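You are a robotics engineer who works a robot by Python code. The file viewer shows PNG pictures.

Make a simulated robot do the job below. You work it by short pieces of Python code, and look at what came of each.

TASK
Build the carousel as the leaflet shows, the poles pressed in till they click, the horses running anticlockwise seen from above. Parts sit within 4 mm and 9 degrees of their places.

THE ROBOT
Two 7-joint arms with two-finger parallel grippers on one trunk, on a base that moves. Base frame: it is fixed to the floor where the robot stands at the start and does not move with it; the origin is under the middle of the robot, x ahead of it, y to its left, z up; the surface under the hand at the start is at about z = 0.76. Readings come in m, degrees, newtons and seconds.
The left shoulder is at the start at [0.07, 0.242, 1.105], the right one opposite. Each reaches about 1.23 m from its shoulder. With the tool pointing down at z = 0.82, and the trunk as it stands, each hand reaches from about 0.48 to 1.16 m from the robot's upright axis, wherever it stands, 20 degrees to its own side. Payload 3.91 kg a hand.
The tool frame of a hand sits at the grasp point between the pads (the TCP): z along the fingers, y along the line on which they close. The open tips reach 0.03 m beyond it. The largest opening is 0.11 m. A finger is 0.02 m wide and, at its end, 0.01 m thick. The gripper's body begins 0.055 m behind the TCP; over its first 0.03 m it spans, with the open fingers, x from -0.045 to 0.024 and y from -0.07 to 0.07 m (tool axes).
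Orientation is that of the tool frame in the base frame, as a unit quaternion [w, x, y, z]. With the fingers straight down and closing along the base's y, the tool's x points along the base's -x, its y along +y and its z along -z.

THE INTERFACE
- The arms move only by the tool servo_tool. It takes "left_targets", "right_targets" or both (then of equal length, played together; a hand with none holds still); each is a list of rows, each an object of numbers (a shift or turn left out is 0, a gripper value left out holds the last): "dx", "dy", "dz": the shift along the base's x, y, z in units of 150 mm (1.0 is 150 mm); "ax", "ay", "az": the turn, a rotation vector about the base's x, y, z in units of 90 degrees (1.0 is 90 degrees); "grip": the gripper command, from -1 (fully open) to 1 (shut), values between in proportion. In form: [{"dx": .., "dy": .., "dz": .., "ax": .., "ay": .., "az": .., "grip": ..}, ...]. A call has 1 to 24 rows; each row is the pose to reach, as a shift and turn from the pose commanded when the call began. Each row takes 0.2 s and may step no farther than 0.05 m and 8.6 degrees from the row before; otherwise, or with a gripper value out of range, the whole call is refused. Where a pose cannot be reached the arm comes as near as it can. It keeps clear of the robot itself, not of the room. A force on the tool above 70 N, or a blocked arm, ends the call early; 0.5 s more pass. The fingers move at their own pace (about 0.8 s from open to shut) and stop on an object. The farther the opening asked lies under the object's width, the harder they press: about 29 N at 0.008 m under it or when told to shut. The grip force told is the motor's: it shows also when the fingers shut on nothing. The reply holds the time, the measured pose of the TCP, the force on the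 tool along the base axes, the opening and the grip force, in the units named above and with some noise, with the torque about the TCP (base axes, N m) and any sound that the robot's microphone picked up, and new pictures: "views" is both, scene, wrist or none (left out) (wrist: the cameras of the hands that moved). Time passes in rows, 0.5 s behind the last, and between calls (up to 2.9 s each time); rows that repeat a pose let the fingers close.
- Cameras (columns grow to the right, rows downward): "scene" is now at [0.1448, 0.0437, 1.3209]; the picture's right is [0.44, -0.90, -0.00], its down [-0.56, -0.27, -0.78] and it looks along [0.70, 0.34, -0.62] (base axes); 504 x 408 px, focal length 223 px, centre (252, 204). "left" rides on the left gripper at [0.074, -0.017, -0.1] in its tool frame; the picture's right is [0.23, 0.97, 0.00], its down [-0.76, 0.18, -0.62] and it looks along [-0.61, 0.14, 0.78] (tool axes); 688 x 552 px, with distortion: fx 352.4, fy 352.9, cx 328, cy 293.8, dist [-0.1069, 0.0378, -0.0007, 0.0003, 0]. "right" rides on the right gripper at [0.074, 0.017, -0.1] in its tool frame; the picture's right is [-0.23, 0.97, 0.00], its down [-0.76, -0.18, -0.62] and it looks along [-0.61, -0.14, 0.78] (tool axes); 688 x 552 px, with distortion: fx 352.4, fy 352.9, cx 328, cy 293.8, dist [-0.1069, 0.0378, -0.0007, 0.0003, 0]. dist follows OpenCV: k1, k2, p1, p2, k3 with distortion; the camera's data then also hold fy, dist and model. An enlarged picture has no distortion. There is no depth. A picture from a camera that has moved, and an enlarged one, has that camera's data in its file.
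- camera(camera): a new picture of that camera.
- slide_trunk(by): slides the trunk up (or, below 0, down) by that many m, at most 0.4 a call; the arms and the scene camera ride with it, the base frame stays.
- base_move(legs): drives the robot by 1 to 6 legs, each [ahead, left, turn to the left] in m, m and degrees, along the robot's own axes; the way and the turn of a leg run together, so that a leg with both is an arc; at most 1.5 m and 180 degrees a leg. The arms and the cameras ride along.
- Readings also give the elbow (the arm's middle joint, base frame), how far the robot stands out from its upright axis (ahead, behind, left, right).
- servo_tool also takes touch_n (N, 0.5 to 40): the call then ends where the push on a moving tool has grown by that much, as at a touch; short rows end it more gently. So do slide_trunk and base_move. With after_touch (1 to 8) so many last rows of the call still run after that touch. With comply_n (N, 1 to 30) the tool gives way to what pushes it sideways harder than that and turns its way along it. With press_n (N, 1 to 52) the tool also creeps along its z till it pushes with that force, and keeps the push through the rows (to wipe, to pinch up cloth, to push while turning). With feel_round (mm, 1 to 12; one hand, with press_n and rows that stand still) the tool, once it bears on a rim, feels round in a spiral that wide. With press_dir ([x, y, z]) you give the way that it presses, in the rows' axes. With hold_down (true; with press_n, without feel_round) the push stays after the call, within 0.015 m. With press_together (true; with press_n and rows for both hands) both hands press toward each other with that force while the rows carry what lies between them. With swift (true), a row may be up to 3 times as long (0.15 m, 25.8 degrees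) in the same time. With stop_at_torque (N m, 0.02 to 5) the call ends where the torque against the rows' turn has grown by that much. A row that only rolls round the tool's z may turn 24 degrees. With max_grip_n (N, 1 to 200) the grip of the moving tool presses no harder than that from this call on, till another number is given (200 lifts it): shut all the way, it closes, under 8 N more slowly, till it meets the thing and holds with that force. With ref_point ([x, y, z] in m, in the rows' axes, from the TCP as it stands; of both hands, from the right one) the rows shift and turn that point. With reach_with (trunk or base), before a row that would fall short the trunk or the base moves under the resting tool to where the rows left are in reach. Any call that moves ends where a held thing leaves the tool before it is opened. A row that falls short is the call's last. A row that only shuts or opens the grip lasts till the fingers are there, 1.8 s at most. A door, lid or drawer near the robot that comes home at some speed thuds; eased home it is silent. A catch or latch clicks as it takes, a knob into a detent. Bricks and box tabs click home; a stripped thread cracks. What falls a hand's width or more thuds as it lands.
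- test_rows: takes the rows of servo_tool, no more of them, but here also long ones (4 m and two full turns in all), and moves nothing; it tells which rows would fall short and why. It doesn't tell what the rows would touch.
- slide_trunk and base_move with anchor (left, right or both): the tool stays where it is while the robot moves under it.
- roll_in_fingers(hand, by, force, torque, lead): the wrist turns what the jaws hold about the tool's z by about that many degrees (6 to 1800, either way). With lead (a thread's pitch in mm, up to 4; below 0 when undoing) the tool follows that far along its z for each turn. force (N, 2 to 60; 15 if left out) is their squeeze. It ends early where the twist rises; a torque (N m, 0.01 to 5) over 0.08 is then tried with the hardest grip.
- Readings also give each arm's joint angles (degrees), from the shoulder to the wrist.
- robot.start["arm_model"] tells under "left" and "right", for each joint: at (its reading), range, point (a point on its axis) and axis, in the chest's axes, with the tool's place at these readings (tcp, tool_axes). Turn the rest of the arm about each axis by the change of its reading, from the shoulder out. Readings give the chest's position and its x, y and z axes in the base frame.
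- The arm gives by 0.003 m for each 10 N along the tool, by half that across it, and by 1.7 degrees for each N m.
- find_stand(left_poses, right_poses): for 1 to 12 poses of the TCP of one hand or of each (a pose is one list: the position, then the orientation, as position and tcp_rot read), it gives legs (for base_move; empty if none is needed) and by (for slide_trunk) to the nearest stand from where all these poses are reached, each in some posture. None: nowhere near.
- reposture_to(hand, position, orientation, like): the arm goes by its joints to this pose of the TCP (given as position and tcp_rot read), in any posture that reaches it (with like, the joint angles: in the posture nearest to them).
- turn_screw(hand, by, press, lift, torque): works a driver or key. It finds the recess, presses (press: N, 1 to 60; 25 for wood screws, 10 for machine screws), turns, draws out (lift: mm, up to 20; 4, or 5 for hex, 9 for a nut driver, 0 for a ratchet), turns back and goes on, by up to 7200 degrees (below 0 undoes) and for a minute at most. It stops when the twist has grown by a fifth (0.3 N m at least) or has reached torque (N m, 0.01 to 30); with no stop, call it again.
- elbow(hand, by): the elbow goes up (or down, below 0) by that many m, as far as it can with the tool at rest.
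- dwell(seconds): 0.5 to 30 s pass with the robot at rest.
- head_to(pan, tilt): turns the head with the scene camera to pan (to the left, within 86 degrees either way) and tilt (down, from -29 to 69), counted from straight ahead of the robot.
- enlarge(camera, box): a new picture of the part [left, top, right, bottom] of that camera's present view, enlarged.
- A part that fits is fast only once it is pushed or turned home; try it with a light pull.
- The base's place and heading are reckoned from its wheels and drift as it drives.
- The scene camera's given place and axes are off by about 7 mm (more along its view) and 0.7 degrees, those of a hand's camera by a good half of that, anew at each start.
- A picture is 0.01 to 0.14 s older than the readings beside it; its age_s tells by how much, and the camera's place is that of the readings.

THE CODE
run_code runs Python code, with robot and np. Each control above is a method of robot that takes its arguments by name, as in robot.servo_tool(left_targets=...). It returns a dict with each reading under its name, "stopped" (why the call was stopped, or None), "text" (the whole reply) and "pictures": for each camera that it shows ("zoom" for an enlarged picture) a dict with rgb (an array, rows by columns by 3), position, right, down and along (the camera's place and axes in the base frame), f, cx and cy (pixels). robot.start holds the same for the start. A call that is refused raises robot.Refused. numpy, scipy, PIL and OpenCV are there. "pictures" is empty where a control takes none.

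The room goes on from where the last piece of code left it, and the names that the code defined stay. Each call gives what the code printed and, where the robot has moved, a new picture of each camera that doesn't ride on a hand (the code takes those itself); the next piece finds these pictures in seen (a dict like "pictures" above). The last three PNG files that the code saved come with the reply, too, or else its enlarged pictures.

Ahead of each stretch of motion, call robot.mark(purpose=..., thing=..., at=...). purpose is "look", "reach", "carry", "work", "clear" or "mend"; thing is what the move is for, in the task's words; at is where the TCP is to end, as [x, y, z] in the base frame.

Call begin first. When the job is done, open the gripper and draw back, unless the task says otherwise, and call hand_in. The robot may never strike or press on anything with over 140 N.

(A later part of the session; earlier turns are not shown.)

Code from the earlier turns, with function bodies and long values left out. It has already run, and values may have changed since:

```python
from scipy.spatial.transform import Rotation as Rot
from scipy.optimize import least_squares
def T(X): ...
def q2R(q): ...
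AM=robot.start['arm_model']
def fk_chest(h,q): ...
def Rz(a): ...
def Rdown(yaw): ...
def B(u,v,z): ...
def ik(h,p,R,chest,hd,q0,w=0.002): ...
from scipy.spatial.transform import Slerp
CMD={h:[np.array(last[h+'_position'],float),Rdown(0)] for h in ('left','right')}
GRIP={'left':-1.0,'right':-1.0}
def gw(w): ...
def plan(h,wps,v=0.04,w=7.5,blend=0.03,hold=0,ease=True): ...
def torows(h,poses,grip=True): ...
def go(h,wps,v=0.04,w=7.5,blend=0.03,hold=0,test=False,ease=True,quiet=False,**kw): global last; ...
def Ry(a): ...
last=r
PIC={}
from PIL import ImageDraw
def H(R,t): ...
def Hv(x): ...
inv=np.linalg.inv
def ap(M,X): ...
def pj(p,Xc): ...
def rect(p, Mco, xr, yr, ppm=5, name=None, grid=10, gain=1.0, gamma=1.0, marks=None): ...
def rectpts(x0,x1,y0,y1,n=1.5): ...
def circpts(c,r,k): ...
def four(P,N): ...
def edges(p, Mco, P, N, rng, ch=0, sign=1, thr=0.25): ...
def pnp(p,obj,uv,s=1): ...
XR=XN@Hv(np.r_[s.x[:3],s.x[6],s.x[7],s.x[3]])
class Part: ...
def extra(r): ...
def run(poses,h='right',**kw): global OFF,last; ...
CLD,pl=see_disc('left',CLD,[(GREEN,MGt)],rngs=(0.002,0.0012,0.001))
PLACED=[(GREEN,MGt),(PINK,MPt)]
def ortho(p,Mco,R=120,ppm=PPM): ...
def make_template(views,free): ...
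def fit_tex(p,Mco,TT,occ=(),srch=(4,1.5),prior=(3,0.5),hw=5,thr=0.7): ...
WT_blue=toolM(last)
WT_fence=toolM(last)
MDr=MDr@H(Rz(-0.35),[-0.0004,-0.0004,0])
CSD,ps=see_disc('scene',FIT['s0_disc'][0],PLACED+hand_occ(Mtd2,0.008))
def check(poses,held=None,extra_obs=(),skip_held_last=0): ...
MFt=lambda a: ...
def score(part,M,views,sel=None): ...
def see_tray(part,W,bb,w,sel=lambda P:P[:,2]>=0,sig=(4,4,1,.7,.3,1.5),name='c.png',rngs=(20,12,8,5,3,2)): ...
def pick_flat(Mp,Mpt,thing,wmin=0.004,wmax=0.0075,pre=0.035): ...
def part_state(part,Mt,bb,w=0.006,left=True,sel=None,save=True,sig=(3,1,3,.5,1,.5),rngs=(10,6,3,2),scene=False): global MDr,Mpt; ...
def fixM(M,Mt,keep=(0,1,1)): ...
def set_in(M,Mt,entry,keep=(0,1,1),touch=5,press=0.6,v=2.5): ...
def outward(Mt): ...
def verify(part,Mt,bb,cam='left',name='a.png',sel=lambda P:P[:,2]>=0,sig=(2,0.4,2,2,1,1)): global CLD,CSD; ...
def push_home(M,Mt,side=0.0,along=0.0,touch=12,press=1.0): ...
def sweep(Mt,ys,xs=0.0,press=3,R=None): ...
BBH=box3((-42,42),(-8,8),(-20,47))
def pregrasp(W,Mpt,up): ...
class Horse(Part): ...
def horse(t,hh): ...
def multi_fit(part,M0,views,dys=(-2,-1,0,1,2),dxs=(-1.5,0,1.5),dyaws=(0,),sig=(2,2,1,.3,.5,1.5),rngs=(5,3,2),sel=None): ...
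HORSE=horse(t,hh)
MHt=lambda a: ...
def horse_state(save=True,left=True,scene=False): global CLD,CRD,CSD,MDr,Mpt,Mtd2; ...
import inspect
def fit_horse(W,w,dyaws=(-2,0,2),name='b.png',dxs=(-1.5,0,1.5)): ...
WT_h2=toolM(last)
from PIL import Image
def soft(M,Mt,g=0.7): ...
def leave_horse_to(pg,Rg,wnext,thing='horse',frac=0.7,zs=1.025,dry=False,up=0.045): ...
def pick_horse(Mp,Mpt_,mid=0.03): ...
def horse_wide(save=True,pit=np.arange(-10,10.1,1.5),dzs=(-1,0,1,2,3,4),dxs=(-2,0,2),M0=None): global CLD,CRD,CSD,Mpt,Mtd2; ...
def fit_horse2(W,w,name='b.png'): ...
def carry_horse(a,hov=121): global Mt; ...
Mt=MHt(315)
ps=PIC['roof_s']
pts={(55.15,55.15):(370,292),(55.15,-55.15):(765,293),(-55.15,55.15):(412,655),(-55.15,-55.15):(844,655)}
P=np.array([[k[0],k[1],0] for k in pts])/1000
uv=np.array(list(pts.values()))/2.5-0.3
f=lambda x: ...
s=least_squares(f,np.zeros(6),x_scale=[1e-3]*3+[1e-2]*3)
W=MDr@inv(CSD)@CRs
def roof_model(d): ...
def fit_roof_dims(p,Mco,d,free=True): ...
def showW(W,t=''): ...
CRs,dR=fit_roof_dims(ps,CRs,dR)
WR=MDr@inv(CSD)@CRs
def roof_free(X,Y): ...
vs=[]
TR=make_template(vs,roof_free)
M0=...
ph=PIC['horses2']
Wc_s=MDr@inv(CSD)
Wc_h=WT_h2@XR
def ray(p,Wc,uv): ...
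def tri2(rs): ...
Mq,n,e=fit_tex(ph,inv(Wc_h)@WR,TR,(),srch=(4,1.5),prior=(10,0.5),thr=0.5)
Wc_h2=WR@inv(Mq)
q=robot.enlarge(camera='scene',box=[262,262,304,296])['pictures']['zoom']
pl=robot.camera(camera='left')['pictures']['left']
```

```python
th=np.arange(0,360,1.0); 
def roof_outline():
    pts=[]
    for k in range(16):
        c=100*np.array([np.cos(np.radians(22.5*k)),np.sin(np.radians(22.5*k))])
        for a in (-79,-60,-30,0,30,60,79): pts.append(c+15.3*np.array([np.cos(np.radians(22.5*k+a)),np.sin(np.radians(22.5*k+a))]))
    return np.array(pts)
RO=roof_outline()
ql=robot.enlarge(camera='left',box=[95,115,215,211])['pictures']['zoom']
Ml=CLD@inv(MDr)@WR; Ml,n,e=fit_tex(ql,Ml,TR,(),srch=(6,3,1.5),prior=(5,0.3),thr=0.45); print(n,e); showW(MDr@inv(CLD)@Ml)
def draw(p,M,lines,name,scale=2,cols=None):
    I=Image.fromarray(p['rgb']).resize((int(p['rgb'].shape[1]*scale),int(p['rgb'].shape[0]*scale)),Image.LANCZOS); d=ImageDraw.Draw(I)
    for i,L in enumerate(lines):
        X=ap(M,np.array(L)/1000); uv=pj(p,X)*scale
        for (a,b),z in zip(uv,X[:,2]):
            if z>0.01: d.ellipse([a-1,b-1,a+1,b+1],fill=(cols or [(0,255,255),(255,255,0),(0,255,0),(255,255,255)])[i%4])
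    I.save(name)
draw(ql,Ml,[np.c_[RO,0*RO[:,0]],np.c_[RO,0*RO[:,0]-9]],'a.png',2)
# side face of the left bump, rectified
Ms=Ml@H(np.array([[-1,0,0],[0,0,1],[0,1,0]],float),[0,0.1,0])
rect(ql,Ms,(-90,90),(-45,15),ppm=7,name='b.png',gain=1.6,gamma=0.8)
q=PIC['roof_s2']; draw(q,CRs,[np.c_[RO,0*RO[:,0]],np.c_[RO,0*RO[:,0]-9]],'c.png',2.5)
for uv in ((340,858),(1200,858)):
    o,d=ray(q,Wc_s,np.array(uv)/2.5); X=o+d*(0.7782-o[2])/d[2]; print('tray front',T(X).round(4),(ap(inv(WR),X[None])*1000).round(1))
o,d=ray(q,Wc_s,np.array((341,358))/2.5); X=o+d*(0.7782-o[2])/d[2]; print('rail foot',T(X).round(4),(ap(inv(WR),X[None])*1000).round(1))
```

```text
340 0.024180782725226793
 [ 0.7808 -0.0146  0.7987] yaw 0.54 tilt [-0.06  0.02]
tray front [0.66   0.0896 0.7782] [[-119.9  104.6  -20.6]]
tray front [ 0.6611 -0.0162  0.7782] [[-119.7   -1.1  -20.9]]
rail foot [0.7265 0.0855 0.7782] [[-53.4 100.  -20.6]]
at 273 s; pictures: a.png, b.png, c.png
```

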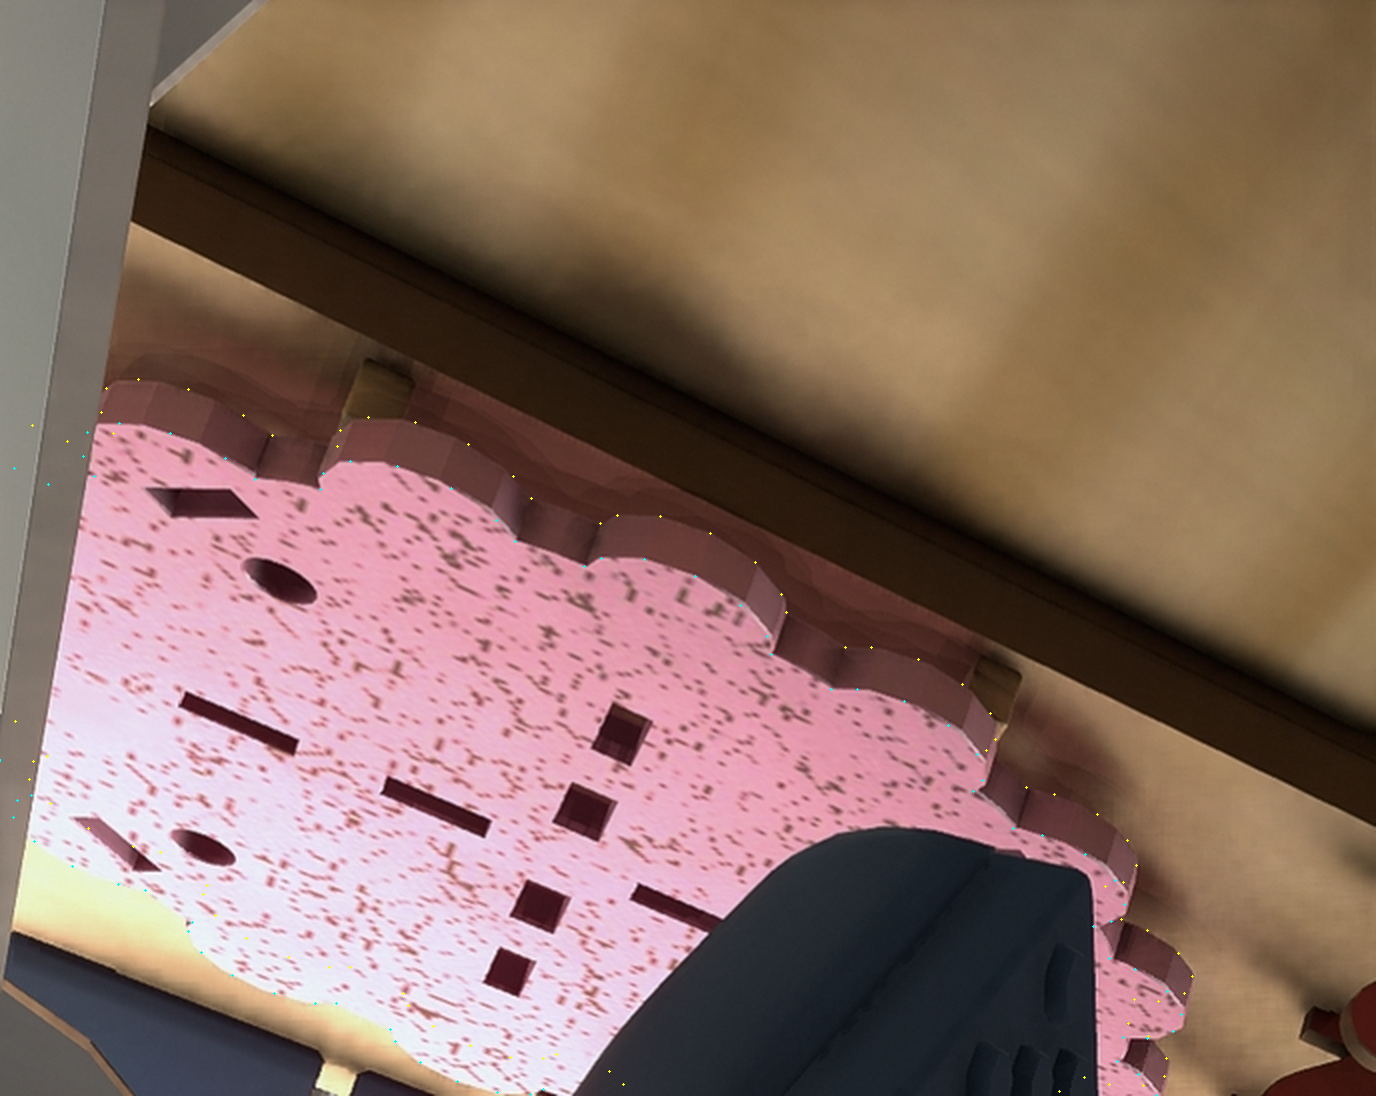

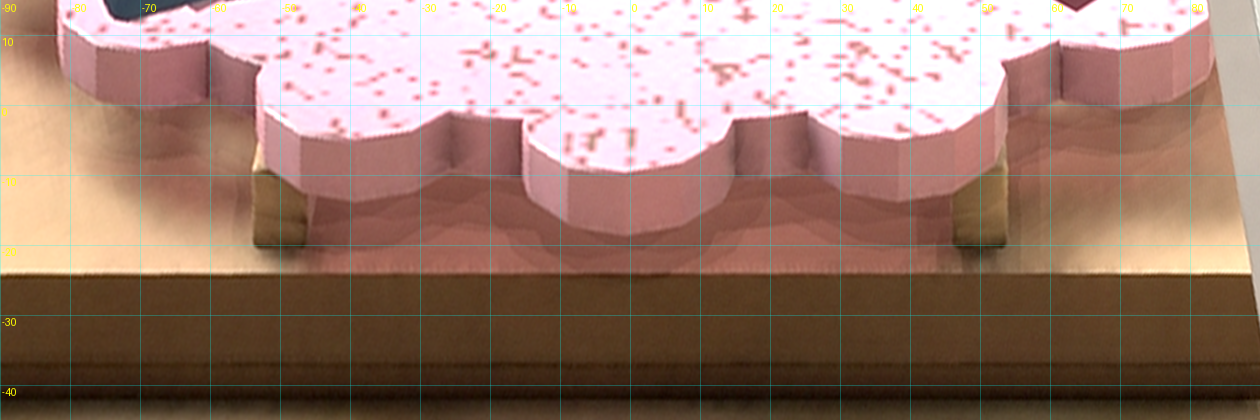

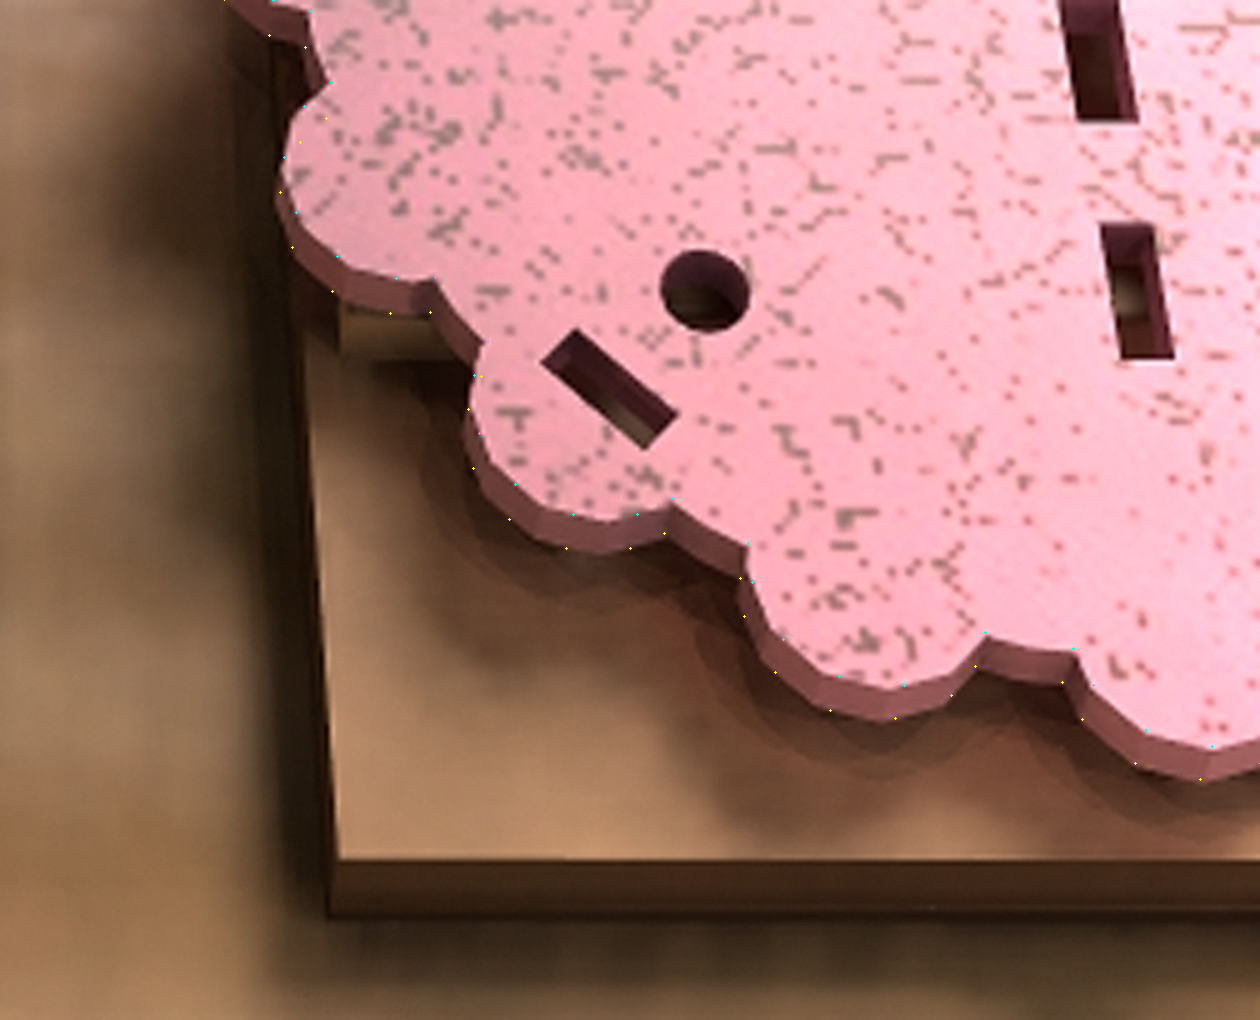

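```python
print([ (j['range']) for j in (robot.start['arm_model']['right']['joints'] if 'joints' in robot.start['arm_model']['right'] else [])] or robot.start['arm_model']['right'])
pf=robot.enlarge(camera='right',box=[190,150,530,423])['pictures']['zoom']
Mf=inv(XR)@H(np.array([[0,0,1],[1,0,0],[0,1,0]],float),[0.010,0,0])
rect(pf,Mf,(-32,32),(-30,36),ppm=15,name='a.png',grid=5,gain=1.8)
print(last['right_width'])
Image.fromarray(PIC['grip_l']['rgb']).resize((1032,828),Image.LANCZOS).save('b.png')
```

```text
{'at': [84.32, 39.62, -61.14, 101.42, -89.81, 115.3, -119.37], 'range': [[-66.0, 170.0], [-23.0, 147.0], [-147.0, 147.0], [2.0, 144.0], [-164.0, 164.0], [-115.0, 115.0], [-172.0, 172.0]], 'point': [[0.0604, -0.1585, 0.0009], [0.0604, -0.2451, 0.0007], [0.1849, -0.3486, -0.0109], [0.4975, -0.5649, -0.0218], [0.5995, -0.4575, 0.0487], [0.7476, -0.1906, 0.1971], [0.7485, -0.1904, 0.1421]], 'axis': [[0.0, -1.0, -0.0024], [-0.0904, 0.0024, -0.9959], [0.7671, -0.6376, -0.0712], [-0.2273, -0.3739, 0.8992], [0.4362, 0.7865, 0.4373], [-0.8714, 0.4904, -0.0127], [0.0164, 0.0033, -0.9999]], 'slides': [False, False, False, False, False, False, False], 'tcp': [0.7507, -0.1899, 0.0071], 'tool_axes': [[-0.9999, 0.0, -0.0164], [-0.0001, 1.0, 0.0033], [0.0164, 0.0033, -0.9999]]}
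0.0148
at 273 s; pictures: a.png, b.png
```

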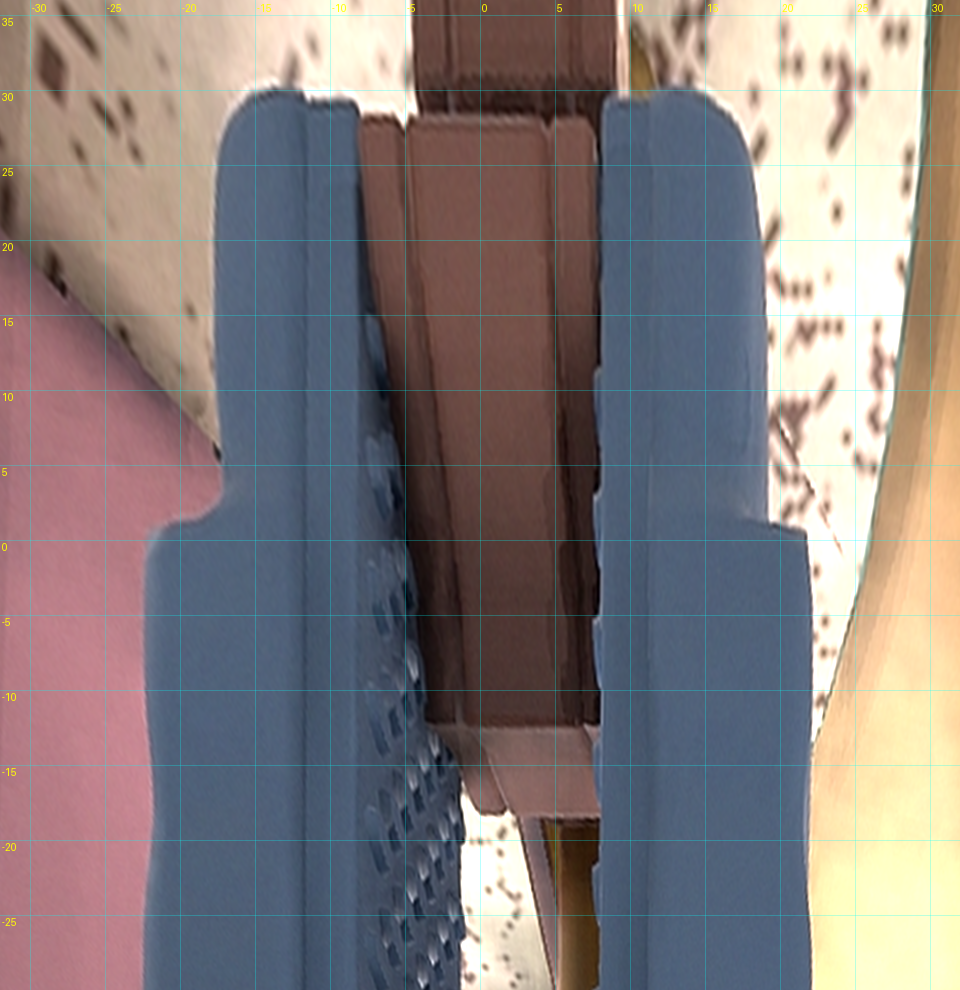

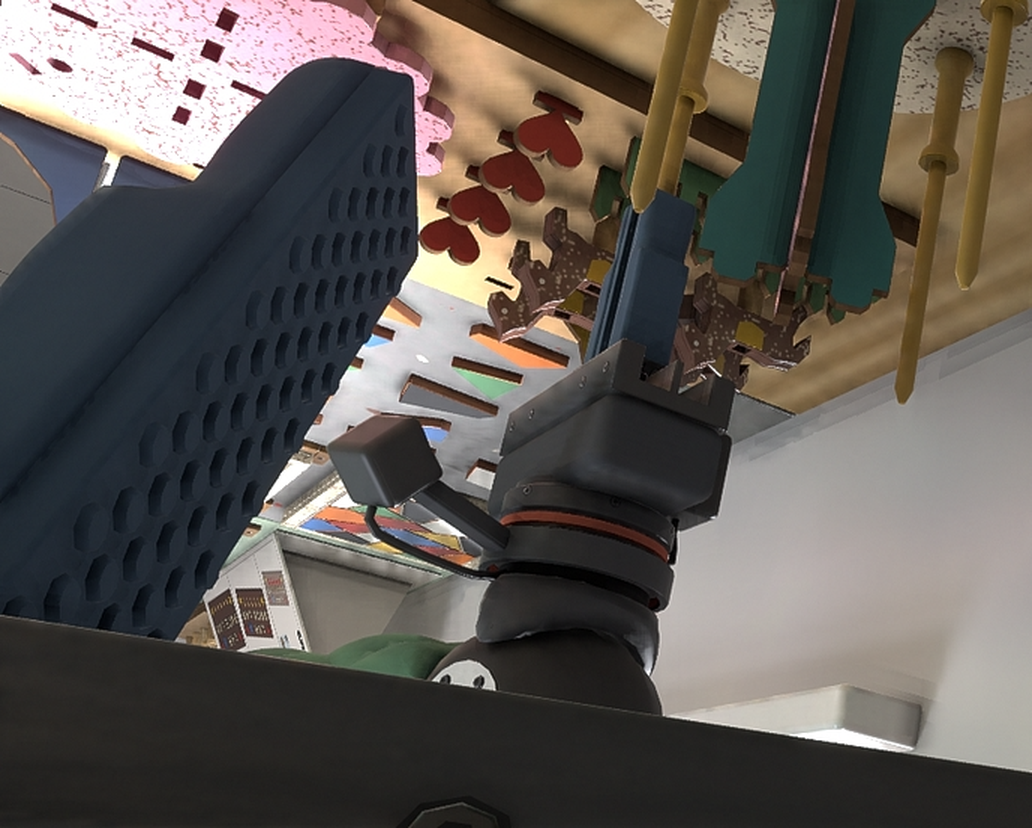

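```python
def Rlev(yaw,pitch=0,camright=True):
    # tool z along table direction yaw, pitched down by pitch; camera on the right (tool y down) or left
    R=np.array([[0,0,1],[-1,0,0],[0,-1,0]],float) if camright else np.array([[0,0,1],[1,0,0],[0,1,0]],float)
    return Rz(12+yaw)@Ry(pitch)@R
chest=np.array(last['chest position']) if 'chest position' in last else None
print([k for k in last if k!='pictures'])
qn=np.array(last['right_joint angles']); hd=12.3
def follow(poses,q0,show=True):
    q=np.array(q0,float); out=[]
    for p,R,g in poses:
        q,e,pts=ik('right',p,R,chest,hd,q,w=0.002); out.append((q,e,pts))
        if show: print(T(p).round(3),q.round(0),round(e,2),'elbow',T(pts[3]).round(2))
    return out
pgR=B(0.780-0.120-0.012-0.030,-0.0152,0.823); RgR=Rlev(0.5)
p0,R0_=CMD['right']; p0=p0.copy()
print('total turn',np.degrees(Rot.from_matrix(RgR@R0_.T).magnitude()), Rot.from_matrix(RgR@R0_.T).as_rotvec())
Rm1=Rz(12)@Ry(-25)@Rz(-12)@Rdown(12-200); 
wps=[(p0+[0,0,0.05],None,0.028),(np.r_[p0[:2],1.025],None,0.028),(B(0.80,0.02,1.02),Rm1,0.05),(B(0.62,-0.015,0.90),Rlev(0.5,12),0.066),(pgR,RgR,0.066)]
kw=dict(v=[0.025,0.04,0.045,0.045,0.025],blend=[0,0.03,0.08,0.04])
g=GRIP['right']; GRIP['right']=gw(0.028); poses=plan('right',wps,**kw); t=go('right',wps,test=True); GRIP['right']=g
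o=follow(poses,qn)
```

```text
['stopped', 'text', 'clock', 'left_position', 'left_tcp_rot', 'left_contact_force', 'left_moment', 'left_width', 'left_grasp_force', 'left_joint angles', 'left_elbow', 'right_position', 'right_tcp_rot', 'right_contact_force', 'right_moment', 'right_width', 'right_grasp_force', 'right_joint angles', 'right_elbow', "right joints allow a turn about the tool's z of", 'trunk travel left (down, up)', 'robot x, y, heading', 'stands out', 'chest position', 'chest axes', 'head pan, tilt', 'stopped in row 13 (right hand)']
total turn 165.15628238836723 [ 2.0545  0.0708 -2.0207]
30 rows: right hand would fall short: row 17, 18, 19, 20, 21, 22, 23, 24 (row 17: joint 5 at its end (1 is at the shoulder); short by 0.02 m and 8.0 degrees; another posture of the arm reaches the last pose; with reach_with the robot looks for a place from which the rows are in reach)
[1.049 0.28  0.903] [  67.    4.  -82.   55. -113.   82.  -18.] 0.0 elbow [ 0.71 -0.08  1.17]
[1.049 0.28  0.927] [  68.    5.  -81.   57. -112.   84.  -18.] 0.0 elbow [ 0.72 -0.09  1.19]
[1.049 0.28  0.961] [  69.    5.  -81.   59. -111.   86.  -16.] 0.0 elbow [ 0.72 -0.1   1.2 ]
[1.049 0.28  1.   ] [  71.    6.  -80.   61. -110.   88.  -15.] 0.0 elbow [ 0.73 -0.1   1.22]
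[1.037 0.268 1.023] [  72.    9.  -79.   67. -109.   89.  -10.] 0.0 elbow [ 0.73 -0.13  1.22]
[1.019 0.248 1.024] [  71.   13.  -79.   73. -110.   88.    0.] 0.0 elbow [ 0.72 -0.17  1.22]
[0.999 0.228 1.024] [  70.   17.  -79.   80. -111.   86.   10.] 0.0 elbow [ 0.71 -0.2   1.21]
[0.979 0.207 1.024] [  69.   21.  -79.   86. -113.   85.   19.] 0.0 elbow [ 0.7  -0.24  1.21]
[0.959 0.186 1.023] [  69.   24.  -80.   91. -115.   84.   28.] 0.0 elbow [ 0.69 -0.27  1.21]
[0.939 0.165 1.023] [  68.   28.  -80.   96. -117.   83.   37.] 0.0 elbow [ 0.68 -0.3   1.21]
[0.919 0.144 1.022] [  68.   31.  -81.  101. -119.   82.   46.] 0.0 elbow [ 0.66 -0.33  1.21]
[0.899 0.123 1.022] [  67.   34.  -82.  106. -122.   81.   55.] 0.0 elbow [ 0.65 -0.35  1.21]
[0.879 0.102 1.022] [  67.   37.  -82.  110. -124.   81.   64.] 0.0 elbow [ 0.63 -0.38  1.21]
[0.859 0.081 1.021] [  67.   40.  -83.  114. -127.   81.   73.] 0.0 elbow [ 0.62 -0.4   1.21]
[0.838 0.062 1.02 ] [  66.   42.  -84.  118. -130.   81.   82.] 0.0 elbow [ 0.6  -0.42  1.22]
[0.818 0.045 1.016] [  66.   45.  -86.  121. -133.   82.   91.] 0.0 elbow [ 0.59 -0.44  1.22]
[0.797 0.031 1.009] [  65.   47.  -87.  124. -137.   82.  100.] 0.0 elbow [ 0.58 -0.45  1.22]
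[0.782 0.023 1.003] [  64.   49.  -88.  127. -143.   79.  108.] 0.0 elbow [ 0.56 -0.47  1.21]
[0.767 0.017 0.996] [  62.   51.  -89.  129. -150.   75.  116.] 0.0 elbow [ 0.54 -0.48  1.21]
[0.752 0.012 0.987] [  60.   53.  -91.  132. -157.   73.  124.] 0.0 elbow [ 0.52 -0.49  1.21]
[0.737 0.008 0.978] [  63.   54.  -97.  133. -164.   70.  135.] 0.71 elbow [ 0.52 -0.5   1.22]
[0.721 0.005 0.967] [  38.   55.  -70.  134. -164.   71.  125.] 3.68 elbow [ 0.44 -0.5   1.12]
[0.705 0.002 0.957] [ -16.  -23.    9.  135. -164.   68.   26.] 3.85 elbow [0.11 0.12 0.89]
[ 0.69  -0.001  0.947] [ -20.  -23.    8.  135. -164.   60.   31.] 2.33 elbow [0.08 0.12 0.9 ]
[ 0.674 -0.004  0.936] [ -24.  -23.    6.  135. -164.   52.   36.] 0.97 elbow [0.04 0.12 0.91]
[ 0.659 -0.007  0.926] [ -28.  -23.    5.  134. -163.   44.   40.] 0.0 elbow [0.01 0.12 0.92]
[ 0.644 -0.01   0.915] [ -31.  -22.    4.  133. -158.   35.   42.] 0.0 elbow [-0.01  0.12  0.93]
[ 0.632 -0.013  0.903] [ -34.  -21.    3.  131. -154.   26.   45.] 0.0 elbow [-0.04  0.1   0.94]
[ 0.623 -0.014  0.884] [ -36.  -16.    1.  128. -151.   16.   47.] 0.0 elbow [-0.06  0.07  0.93]
[ 0.619 -0.015  0.86 ] [ -36.  -10.   -2.  124. -149.    6.   49.] 0.0 elbow [-0.07  0.01  0.93]
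[ 0.618 -0.015  0.835] [ -35.   -4.   -5.  120. -149.   -3.   53.] 0.0 elbow [-0.07 -0.04  0.92]
[ 0.618 -0.015  0.823] [ -35.   -2.   -6.  118. -150.   -8.   55.] 0.0 elbow [-0.06 -0.06  0.91]
at 273 s; pictures: scene
```

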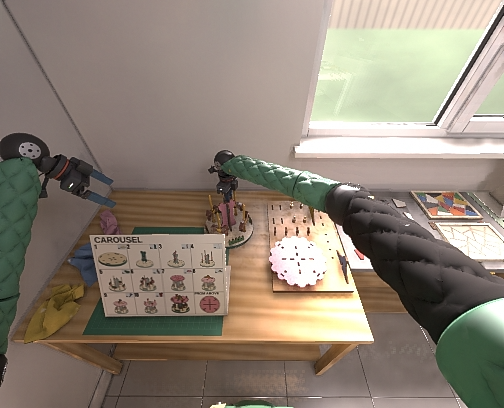

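```python
rng=np.random.default_rng(0)
lo,hi=np.array(AM['right']['range']).T
def ik_q3(p,R,q0,q3):
    pc=Rz(hd).T@(p-chest); Rc=Rz(hd).T@R
    def f(q):
        a,b,_=fk_chest('right',q); return np.r_[(a-pc)*100,Rot.from_matrix(b@Rc.T).as_rotvec()*30,(q[2]-q3)*0.3]
    l=lo.copy();h_=hi.copy(); l[[4,6]]=-400; h_[[4,6]]=400; l[5]=-170; h_[5]=170
    s=least_squares(f,np.clip(q0,l+1,h_-1),bounds=(l,h_)); a,b,pts=fk_chest('right',s.x)
    return s.x,np.linalg.norm(s.fun),(Rz(hd)@pts.T).T+chest
ppick=B(0.657,-0.015,0.823); 
dirp=np.array([np.cos(np.radians(24.2)),np.sin(np.radians(24.2))]); cD=T(MDr[:3,3])
pplace=B(cD[0]-0.123*dirp[0],cD[1]-0.123*dirp[1],0.9345)
for nm,p,R in (('pick',ppick,Rlev(0.5)),('place',pplace,Rlev(24.2)),('high',pplace+[0,0,0.05],Rlev(24.2))):
    print(nm,T(p).round(3)); q=np.array([50,55,-90,130,-190,60,150.])
    for q3 in range(-100,1,10):
        q,e,pts=ik_q3(p,R,q,q3); print('  ',q.round(0),round(e,2),'elbow',T(pts[3]).round(2))
```

```text
pick [ 0.657 -0.015  0.823]
   [  32.   48. -100.  116. -244.   86.  203.] 0.0 elbow [ 0.42 -0.46  1.05]
   [  24.   49.  -90.  116. -247.   80.  201.] 0.0 elbow [ 0.37 -0.46  1.03]
   [  16.   48.  -80.  116. -250.   75.  199.] 0.0 elbow [ 0.33 -0.46  1.01]
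   [   8.   47.  -70.  116. -253.   69.  197.] 0.0 elbow [ 0.28 -0.45  0.99]
   [   0.   44.  -60.  116. -255.   63.  195.] 0.0 elbow [ 0.23 -0.44  0.97]
   [  -8.   40.  -50.  116. -259.   56.  193.] 0.0 elbow [ 0.18 -0.41  0.95]
   [ -15.   34.  -40.  116. -262.   47.  191.] 0.0 elbow [ 0.13 -0.37  0.93]
   [ -21.   27.  -30.  116. -267.   37.  189.] 0.0 elbow [ 0.07 -0.31  0.91]
   [ -26.   16.  -20.  116. -274.   25.  189.] 0.0 elbow [ 0.02 -0.22  0.89]
   [ -30.    4.  -10.  116. -291.   11.  199.] 0.0 elbow [-0.02 -0.11  0.89]
   [ -31.   -9.   -1.  116. -400.    6.  301.] 0.31 elbow [-0.03  0.    0.9 ]
place [0.853 0.228 0.934]
   [  54.   30. -100.  106. -227.   62.  198.] 0.0 elbow [ 0.61 -0.32  1.09]
   [  46.   30.  -90.  106. -230.   56.  192.] 0.0 elbow [ 0.56 -0.32  1.05]
   [  38.   30.  -80.  106. -231.   50.  186.] 0.0 elbow [ 0.52 -0.32  1.  ]
   [  30.   28.  -70.  106. -232.   44.  179.] 0.0 elbow [ 0.47 -0.3   0.96]
   [  22.   25.  -60.  106. -232.   37.  171.] 0.0 elbow [ 0.42 -0.28  0.92]
   [  14.   20.  -50.  106. -229.   30.  161.] 0.0 elbow [ 0.37 -0.24  0.89]
   [   7.   13.  -40.  106. -222.   23.  145.] 0.0 elbow [ 0.31 -0.18  0.86]
   [   1.    4.  -30.  106. -202.   17.  115.] 0.0 elbow [ 0.26 -0.1   0.84]
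   [  -4.   -7.  -20.  106. -165.   16.   68.] 0.0 elbow [ 0.21 -0.01  0.84]
   [  -7.  -19.  -10.  106. -139.   23.   30.] 0.0 elbow [0.19 0.1  0.87]
   [  -8.  -23.   -6.  105. -132.   27.   20.] 1.92 elbow [0.18 0.13 0.88]
high [0.853 0.228 0.984]
   [  58.   31. -100.  110. -223.   63.  195.] 0.0 elbow [ 0.62 -0.33  1.12]
   [  49.   32.  -90.  110. -224.   58.  188.] 0.0 elbow [ 0.58 -0.33  1.07]
   [  41.   31.  -80.  110. -225.   52.  182.] 0.0 elbow [ 0.54 -0.33  1.02]
   [  33.   29.  -70.  110. -225.   46.  174.] 0.0 elbow [ 0.49 -0.31  0.98]
   [  24.   26.  -60.  110. -224.   40.  165.] 0.0 elbow [ 0.44 -0.29  0.93]
   [  17.   20.  -50.  110. -221.   34.  154.] 0.0 elbow [ 0.39 -0.24  0.89]
   [   9.   13.  -40.  110. -213.   27.  137.] 0.0 elbow [ 0.33 -0.18  0.86]
   [   2.    4.  -30.  110. -196.   22.  110.] 0.0 elbow [ 0.27 -0.1   0.84]
   [  -3.   -8.  -20.  110. -169.   21.   71.] 0.0 elbow [0.22 0.   0.85]
   [  -7.  -21.  -10.  110. -147.   27.   37.] 0.0 elbow [0.19 0.12 0.88]
   [  -7.  -23.   -8.  110. -142.   30.   31.] 2.45 elbow [0.19 0.13 0.88]
at 273 s; pictures: none, as the robot has not moved
```

```python
def fkW(q):
    a,b,pts=fk_chest('right',q); return Rz(hd)@a+chest,Rz(hd)@b,(Rz(hd)@pts.T).T+chest
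pA,RA,_=fkW(qn); print('fk err',(pA-np.array(last['right_position']))*1000,np.degrees(Rot.from_matrix(RA@q2R(last['right_tcp_rot']).T).as_rotvec()))
pUp=np.r_[p0[:2],1.02]; qU,e,_=ik('right',pUp,R0_,chest,hd,qn); print(qU.round(0),e)
pH=B(0.605,-0.0152,0.875); RH=Rlev(0.5,3)
qH,e,pts=ik_q3(pH,RH,np.array([30,50,-90,120,-64,-80,23.]),-85); print(qH.round(0),e,T(pts[3]))
def jpath(qa,qb,n=60,lead=(0,0,0,0,0,0,0)):
    out=[]
    for s in np.linspace(0,1,n+1)[1:]:
        ss=np.clip(s+np.array(lead)*np.sin(np.pi*s)/np.pi,0,1); q=qa+(qb-qa)*ss; p,R,pts=fkW(q); out.append((p,R,q,pts))
    return out
JP=jpath(qU,qH,n=20)
for p,R,q,pts in JP: print(T(p).round(3),'z',(Rz(-12)@R[:,2]).round(2),q.round(0),'wrist',T(pts[5]).round(2))
sv=[CMD['right'][0].copy(),CMD['right'][1].copy()]; CMD['right']=[pUp,R0_]
check([(p,R,gw(0.05)) for p,R,q,pts in JP]); CMD['right']=sv
```

```text
fk err [-1.7437  2.0973 19.1586] [ 0.4669 -0.9107  0.2145]
[  72.    6.  -79.   62. -109.   89.  -15.] 8.840531016867315e-05
[ 18.  52. -85. 126. -67. -80.  13.] 9.482358908941287e-13 [ 0.3286 -0.4859  1.0367]
[1.035 0.29  0.985] z [ 0.02  0.14 -0.99] [  70.    9.  -80.   65. -107.   81.  -14.] wrist [1.03 0.26 1.17]
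[1.019 0.3   0.955] z [ 0.03  0.28 -0.96] [  67.   11.  -80.   69. -105.   72.  -12.] wrist [1.01 0.25 1.14]
[1.    0.309 0.93 ] z [ 0.04  0.41 -0.91] [  64.   13.  -80.   72. -103.   64.  -11.] wrist [0.99 0.23 1.1 ]
[0.979 0.316 0.91 ] z [ 0.06  0.53 -0.84] [  61.   16.  -81.   75. -101.   55.   -9.] wrist [0.97 0.21 1.07]
[0.958 0.321 0.895] z [ 0.08  0.64 -0.76] [ 59.  18. -81.  78. -99.  47.  -8.] wrist [0.94 0.2  1.04]
[0.935 0.322 0.884] z [ 0.11  0.74 -0.67] [ 56.  20. -81.  81. -96.  39.  -6.] wrist [0.91 0.18 1.01]
[0.913 0.32  0.876] z [ 0.15  0.81 -0.57] [ 53.  22. -81.  84. -94.  30.  -5.] wrist [0.88 0.17 0.98]
[0.891 0.315 0.872] z [ 0.2   0.86 -0.46] [ 50.  25. -82.  88. -92.  22.  -4.] wrist [0.85 0.15 0.96]
[0.869 0.306 0.87 ] z [ 0.26  0.9  -0.36] [ 48.  27. -82.  91. -90.  13.  -2.] wrist [0.82 0.14 0.94]
[0.848 0.292 0.87 ] z [ 0.34  0.91 -0.25] [ 45.  29. -82.  94. -88.   5.  -1.] wrist [0.78 0.12 0.92]
[0.827 0.275 0.871] z [ 0.42  0.89 -0.16] [ 42.  32. -82.  97. -86.  -4.   1.] wrist [0.75 0.1  0.9 ]
[0.807 0.253 0.872] z [ 0.5   0.86 -0.08] [ 39.  34. -83. 100. -84. -12.   2.] wrist [0.71 0.09 0.89]
[0.786 0.228 0.874] z [ 0.59  0.81 -0.02] [ 37.  36. -83. 104. -81. -21.   3.] wrist [0.67 0.08 0.88]
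[0.766 0.2   0.875] z [0.68 0.73 0.03] [ 34.  38. -83. 107. -79. -29.   5.] wrist [0.64 0.06 0.87]
[0.744 0.168 0.875] z [0.77 0.64 0.06] [ 31.  41. -84. 110. -77. -38.   6.] wrist [0.6  0.05 0.86]
[0.721 0.135 0.875] z [0.84 0.53 0.06] [ 29.  43. -84. 113. -75. -46.   8.] wrist [0.56 0.03 0.86]
[0.696 0.099 0.875] z [0.91 0.41 0.06] [ 26.  45. -84. 116. -73. -55.   9.] wrist [0.52 0.02 0.86]
[0.668 0.061 0.874] z [0.96 0.28 0.03] [ 23.  47. -84. 120. -71. -63.  11.] wrist [0.49 0.01 0.87]
[0.638 0.023 0.874] z [ 0.99  0.15 -0.01] [ 20.  50. -85. 123. -69. -72.  12.] wrist [ 0.45 -0.    0.88]
[ 0.605 -0.015  0.875] z [ 1.    0.01 -0.05] [ 18.  52. -85. 126. -67. -80.  13.] wrist [ 0.42 -0.02  0.88]
  clearance mm (row): {'finger': (np.float64(0.0), 3), 'body': (np.float64(0.0), 4), 'back': (np.float64(0.0), 5), 'flange': (np.float64(0.0), 5), 'wrist': (np.float64(20.8), 6), 'cam': (np.float64(0.7), 8)}
at 273 s; pictures: none, as the robot has not moved
```

```python
from scipy.interpolate import PchipInterpolator
RC=np.array(last['chest axes']).T
def fkW(q):
    a,b,pts=fk_chest('right',q); return RC@a+chest,RC@b,(RC@pts.T).T+chest
pA,RA,_=fkW(qn); print('fk err',(pA-np.array(last['right_position']))*1000,np.degrees(Rot.from_matrix(RA@q2R(last['right_tcp_rot']).T).as_rotvec()))
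def ikW(p,R,q0,q3=None):
    def f(q):
        a,b,_=fkW(q); return np.r_[(a-p)*100,Rot.from_matrix(b@R.T).as_rotvec()*30,(q[2]-(q0[2] if q3 is None else q3))*0.3]
    s=least_squares(f,np.clip(q0,lo+1,hi-1),bounds=(lo,hi)); return s.x,np.linalg.norm(s.fun)
def arm_for(pw,q0,q3):
    f=lambda x:np.r_[(fkW(np.r_[x,0,0,0])[2][5]-pw)*100,(x[2]-q3)*0.3]
    return least_squares(f,q0[:4]).x
qU,e=ikW(pUp,R0_,qn); qH,e2=ikW(pH,RH,qH,-82); print(qU.round(0),qH.round(0),e,e2)
def swing(keys,n=200):
    S=[k[0] for k in keys]; Q=np.array([k[1] for k in keys]); f=PchipInterpolator(S,Q); out=[]
    for s in np.linspace(0,1,n+1)[1:]:
        q=f(s); p,R,pts=fkW(q); out.append((p,R,q,pts))
    return out
q1=np.r_[arm_for(B(0.86,0.03,1.19),qU,-80),-104,72,-8]; q2=np.r_[arm_for(B(0.66,-0.11,1.07),q1,-81),-88,5,0]; q3_=np.r_[arm_for(B(0.49,-0.08,0.95),q2,-82),-74,-55,8]
JP=swing([(0,qU),(0.25,q1),(0.55,q2),(0.82,q3_),(1,qH)])
for p,R,q,pts in JP[9::10]: print(T(p).round(3),'z',(Rz(-12)@R[:,2]).round(2),q.round(0),'wrist',T(pts[5]).round(2),'elb',T(pts[3]).round(2))
def resample(start,path,v=0.045,w=7.8):
    P=np.array([start[0]]+[x[0] for x in path]); RR=Rot.from_matrix([start[1]]+[x[1] for x in path])
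    c=np.r_[0,np.cumsum(np.maximum(np.linalg.norm(np.diff(P,axis=0),axis=1)/v,np.degrees((RR[1:]*RR[:-1].inv()).magnitude())/w)+1e-7)]
    n=int(np.ceil(c[-1])); tt=np.linspace(0,c[-1],n+1)[1:]; sl=Slerp(c,RR)
    return [(np.array([np.interp(t,c,P[:,k]) for k in range(3)]),sl(min(t,c[-1])).as_matrix()) for t in tt]
rs=resample((pUp,R0_),JP); print(len(rs))
sv=[CMD['right'][0].copy(),CMD['right'][1].copy()]; CMD['right']=[pUp,R0_]
check([(p,R,gw(0.05)) for p,R in rs]); CMD['right']=sv
def test(poses):
    idx=np.unique(np.linspace(0,len(poses)-1,min(24,len(poses))).round().astype(int))
    t=robot.test_rows(right_targets=torows('right',[poses[i] for i in idx]))['text']; print(len(poses),'rows:',t); return t
t=test([(pUp,R0_,1)]+[(p,R,1) for p,R in rs])
```

```text
fk err [-5.0053 -3.0832 10.1071] [ 0.127  -0.42    0.0584]
[  74.    6.  -82.   62. -107.   88.  -15.] [ 16.  51. -82. 126. -67. -79.  13.] 7.352103483483154e-14 4.3721966027792695e-14
[1.022 0.226 1.023] z [ 0.01  0.03 -1.  ] [  73.   14.  -81.   73. -107.   87.  -13.] wrist [1.02 0.22 1.21] elb [ 0.72 -0.18  1.23]
[0.987 0.179 1.023] z [ 0.03  0.09 -1.  ] [  72.   22.  -81.   83. -106.   85.  -12.] wrist [0.98 0.16 1.21] elb [ 0.7  -0.25  1.22]
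[0.947 0.141 1.021] z [ 0.04  0.15 -0.99] [  70.   29.  -80.   92. -106.   81.  -11.] wrist [0.94 0.11 1.21] elb [ 0.67 -0.31  1.22]
[0.906 0.111 1.017] z [ 0.05  0.23 -0.97] [  68.   35.  -80.  100. -105.   77.   -9.] wrist [0.9  0.07 1.2 ] elb [ 0.64 -0.36  1.21]
[0.87  0.088 1.009] z [ 0.05  0.3  -0.95] [  66.   40.  -80.  106. -104.   72.   -8.] wrist [0.86 0.03 1.19] elb [ 0.61 -0.4   1.21]
[0.837 0.071 1.   ] z [ 0.05  0.4  -0.91] [  64.   45.  -80.  110. -103.   65.   -7.] wrist [ 0.83 -0.01  1.17] elb [ 0.58 -0.44  1.21]
[0.806 0.061 0.995] z [ 0.07  0.54 -0.84] [  61.   50.  -80.  114. -100.   55.   -5.] wrist [ 0.79 -0.04  1.15] elb [ 0.54 -0.47  1.2 ]
[0.778 0.057 0.996] z [ 0.11  0.68 -0.73] [ 58.  54. -80. 118. -97.  43.  -4.] wrist [ 0.76 -0.07  1.13] elb [ 0.51 -0.5   1.2 ]
[0.756 0.056 1.003] z [ 0.18  0.79 -0.58] [ 55.  58. -81. 121. -94.  30.  -3.] wrist [ 0.72 -0.1   1.11] elb [ 0.48 -0.52  1.2 ]
[0.739 0.056 1.012] z [ 0.26  0.87 -0.42] [ 51.  60. -81. 123. -91.  17.  -1.] wrist [ 0.69 -0.11  1.09] elb [ 0.45 -0.53  1.2 ]
[0.727 0.061 1.019] z [ 0.35  0.9  -0.27] [ 48.  61. -81. 125. -88.   5.   0.] wrist [ 0.66 -0.11  1.07] elb [ 0.43 -0.54  1.19]
[0.716 0.064 1.022] z [ 0.45  0.89 -0.13] [ 44.  61. -81. 126. -85.  -7.   1.] wrist [ 0.63 -0.1   1.05] elb [ 0.42 -0.54  1.17]
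[0.705 0.059 1.019] z [ 0.56  0.83 -0.01] [ 40.  61. -81. 127. -83. -19.   3.] wrist [ 0.6  -0.1   1.02] elb [ 0.4  -0.54  1.16]
[0.694 0.045 1.01 ] z [0.69 0.72 0.07] [ 36.  61. -82. 128. -80. -31.   4.] wrist [ 0.56 -0.09  1.  ] elb [ 0.39 -0.54  1.14]
[0.682 0.026 0.995] z [0.8  0.59 0.11] [ 31.  60. -82. 129. -77. -42.   6.] wrist [ 0.53 -0.09  0.98] elb [ 0.37 -0.54  1.13]
[0.669 0.005 0.976] z [0.88 0.46 0.1 ] [ 27.  60. -82. 129. -75. -52.   7.] wrist [ 0.5  -0.08  0.96] elb [ 0.36 -0.53  1.12]
[ 0.655 -0.014  0.955] z [0.94 0.33 0.08] [ 24.  59. -82. 129. -73. -60.   9.] wrist [ 0.48 -0.08  0.94] elb [ 0.34 -0.53  1.1 ]
[ 0.639 -0.022  0.93 ] z [0.98 0.21 0.04] [ 21.  57. -82. 128. -71. -67.  10.] wrist [ 0.45 -0.06  0.92] elb [ 0.33 -0.52  1.08]
[ 0.623 -0.021  0.903] z [ 1.   0.1 -0. ] [ 18.  55. -82. 127. -69. -73.  11.] wrist [ 0.43 -0.04  0.9 ] elb [ 0.32 -0.5   1.06]
[ 0.605 -0.015  0.875] z [ 1.    0.01 -0.05] [ 16.  51. -82. 126. -67. -79.  13.] wrist [ 0.42 -0.02  0.88] elb [ 0.31 -0.48  1.03]
27
  clearance mm (row): {'finger': (np.float64(47.4), 2), 'body': (np.float64(127.6), 0), 'back': (np.float64(142.7), 0), 'flange': (np.float64(179.6), 0), 'wrist': (np.float64(215.1), 0), 'cam': (np.float64(163.3), 1)}
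28 rows: every row is in reach
at 273 s; pictures: scene
```

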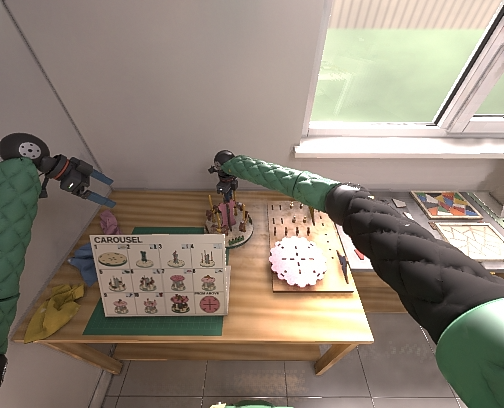

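```python
WR=H(Rz(12.52),B(0.7802,-0.0143,0.7990))
RP=H(np.array([[1,0,0],[0,0,1],[0,-1,0]],float),[0,0,0])
ROOF=Part([tuple(x) for x in RO],y0=0,y1=9)
WO=0.072
def roof_grip(ins,w,dz=0.0,W=None):
    # level tool, fingertip ins mm under the rim, lower pad 1 mm + dz below the roof's underside
    W=WR if W is None else W
    return ap(W,np.array([[-115.3+ins-30,0,-10+w*500+dz]])/1000)[0],Rlev(np.degrees(np.arctan2(W[1,0],W[0,0]))-12)
pH,RH=roof_grip(-20,WO,7); print(T(pH))
qH,e2=ikW(pH,RH,qH,-82)
q3_=np.r_[arm_for(B(0.48,-0.07,0.94),q2,-82),-74,-57,8]
q4,_=ikW(pH+Rz(12)@[-0.004,0,0.035],Rlev(3,0),qH,-82)
JP=swing([(0,qU),(0.24,q1),(0.52,q2),(0.78,q3_),(0.94,q4),(1,qH)])
rs=resample((pUp,R0_),JP)
wps=[(p0+[0,0,0.04],None,0.028),(np.r_[p0[:2],0.99],None,0.028)]
sw=[(p0+[0,0,z],R0_,gw(0.028)) for z in (0.012,0.036,0.068,0.105)]+[(np.r_[(0.7*pUp+0.3*rs[0][0])[:2],1.015],R0_,gw(0.028))]
sw+=[(p,R,gw(0.028+(WO-0.028)*min(1,i/15))) for i,(p,R) in enumerate(rs)]
sw=sw[:-1]+[((0.3*sw[-2][0]+0.7*pH),RH,gw(WO)),(pH,RH,gw(WO))]
print(len(sw)); 
for p,R,g in sw[-7:]: print(T(p).round(3),(Rz(-12)@R[:,2]).round(2),(Rz(-12)@R[:,1]).round(2))
gx,gy=np.meshgrid(np.arange(0.49,0.70,0.006),np.arange(-0.22,0.24,0.006)); TABP=np.array([B(a,b,0.760) for a,b in zip(gx.ravel(),gy.ravel())])
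gx,gy=np.meshgrid(np.arange(0.661,0.70,0.003),np.arange(-0.22,0.09,0.003)); TRAYP=np.array([B(a,b,0.778) for a,b in zip(gx.ravel(),gy.ravel())])
gx,gy=np.meshgrid(np.arange(-115,116,3.),np.arange(-115,116,3.)); k=np.hypot(gx,gy)<=115.5; ROOFP=np.c_[gx[k],gy[k],0*gx[k]]/1000
g=GRIP['right']; GRIP['right']=gw(0.028)
check(sw,extra_obs=[TABP,TRAYP,ap(WR,ROOFP)]); check(sw[4:],extra_obs=[TABP,TRAYP,ap(WR,ROOFP)]); GRIP['right']=g
st=np.array([np.linalg.norm(b[0]-a[0]) for a,b in zip(sw,sw[1:])]); an=np.array([np.degrees(Rot.from_matrix(b[1]@a[1].T).magnitude()) for a,b in zip(sw,sw[1:])]); print(st.max(),an.max())
test(sw)
base=sw[3::2][:16]
test(base+[(pH,RH,1),(ppick,Rlev(0.5,8),1),(ppick+[0,0,0.18],Rlev(0.5),1),(pplace+[0,0,0.06],Rlev(24.2),1),(pplace,Rlev(24.2),1)])
test(base+[(pH,RH,1),(ppick+[0,0,0.18],Rlev(0.5),1),(pplace,Rlev(24.2),1),(B(0.8,0.0,1.0),Rlev(10,45),1),(B(0.9,-0.1,0.95),Rdown(12+90),1),(B(1.04,-0.118,0.86),Rdown(12),1)])
```

```text
[ 0.6149 -0.0158  0.832 ]
34
[0.669 0.015 0.973] [0.87 0.48 0.1 ] [ 0.24 -0.23 -0.94]
[0.656 0.002 0.958] [0.92 0.38 0.09] [ 0.17 -0.18 -0.97]
[ 0.642 -0.009  0.938] [0.96 0.28 0.07] [ 0.11 -0.13 -0.98]
[ 0.627 -0.015  0.911] [0.98 0.17 0.04] [ 0.05 -0.07 -1.  ]
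[ 0.612 -0.017  0.875] [1.   0.07 0.01] [ 0.01 -0.01 -1.  ]
[ 0.614 -0.016  0.845] [1.   0.01 0.  ] [ 0.  0. -1.]
[ 0.615 -0.016  0.832] [1.   0.01 0.  ] [ 0.  0. -1.]
  clearance mm (row): {'finger': (np.float64(16.3), 33), 'body': (np.float64(4.8), 0), 'back': (np.float64(13.9), 0), 'flange': (np.float64(34.0), 33), 'wrist': (np.float64(49.1), 33), 'cam': (np.float64(27.0), 33)}
  clearance mm (row): {'finger': (np.float64(14.5), 0), 'body': (np.float64(16.0), 29), 'back': (np.float64(47.0), 29), 'flange': (np.float64(34.0), 29), 'wrist': (np.float64(49.1), 29), 'cam': (np.float64(27.0), 29)}
0.0435593695053228 7.553327845323214
34 rows: every row is in reach
21 rows: every row is in reach
22 rows: every row is in reach
at 273 s; pictures: scene
```

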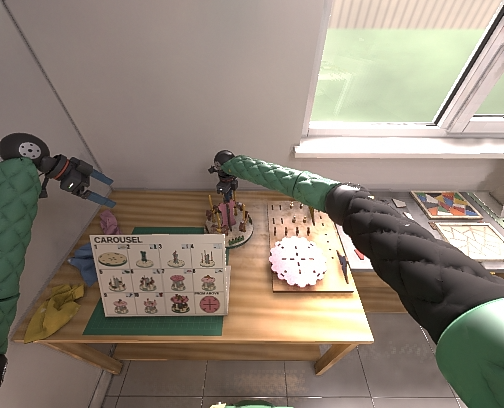

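```python
Mt4=Mt.copy()
pe=sw[-3][0]; sw2=sw[:-2]+[(pH+(pe-pH)*f,RH,gw(WO)) for f in (0.48,0.15,0.0,0.0)]
print(len(sw2))
robot.mark(purpose='clear',thing='horse',at=pUp.tolist())
r=robot.servo_tool(right_targets=[dict(grip=gw(0.028))]); GRIP['right']=gw(0.028); last=r; print(r['right_width'],r['right_contact_force'],extra(r))
r=run(sw2[:12]); assert r['stopped'] is None
PLACED.append((HORSE,Mt4))
t=test(sw2[12:]); assert 'every row' in t
robot.mark(purpose='reach',thing='roof',at=roof_grip(22,WO)[0].tolist())
r=run(sw2[12:])
print('deg',np.degrees(Rot.from_matrix(q2R(r['right_tcp_rot'])@RH.T).as_rotvec()).round(2))
Mv=verify(HORSE,Mt4,BBH,'scene',sel=None,sig=(2,0.5,2,1,2,3))
pw=robot.camera(camera='right')['pictures']['right']; Image.fromarray(np.rot90(pw['rgb'],0)).resize((1032,828),Image.LANCZOS).save('b.png')
```

```text
36
0.0279 [0.7, -1.0, -0.3] ["right joints allow a turn about the tool's z of: [200.0, -150.0]"]
t 276.6 stop None | right T [0.8407 0.0745 1.0033] F [-0.2, 0.4, -0.9] M [-0.03, 0.02, 0.02] w 0.0457 g 0.1
   q [56.4, 43.1, -70.2, 111.0, -106.2, 72.4, -7.9] elbow [ 0.564 -0.427  1.161] chest [0.1125, 0.1847, 1.3812] out [0.763, 0.27, 0.688, 0.675]
   err mm [-0.7  2.3  2.2] []
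24 rows: every row is in reach
t 281.9 stop None | right T [ 0.6149 -0.016   0.8352] F [0.1, -0.2, -0.4] M [0.02, -0.02, -0.01] w 0.0716 g 0.1
   q [-34.2, 2.3, -9.4, 119.3, -123.3, -10.5, 30.3] elbow [-0.066 -0.103  0.912] chest [0.1056, 0.1862, 1.3818] out [0.745, 0.284, 0.688, 0.322]
   err mm [ 0.  -0.2  3.2] []
deg [-0.04 -0.18 -0.07]
  disc scene patches 146 med 0.02
  fit n [260] med 0.37 in 0.77 sd mm/deg [0.31 0.24 0.34 0.41 0.61 0.61]
placed [-0.1  -0.06  0.99] [ 0.32 -0.55 -0.07]
at 282 s; pictures: scene, a.png, b.png
```

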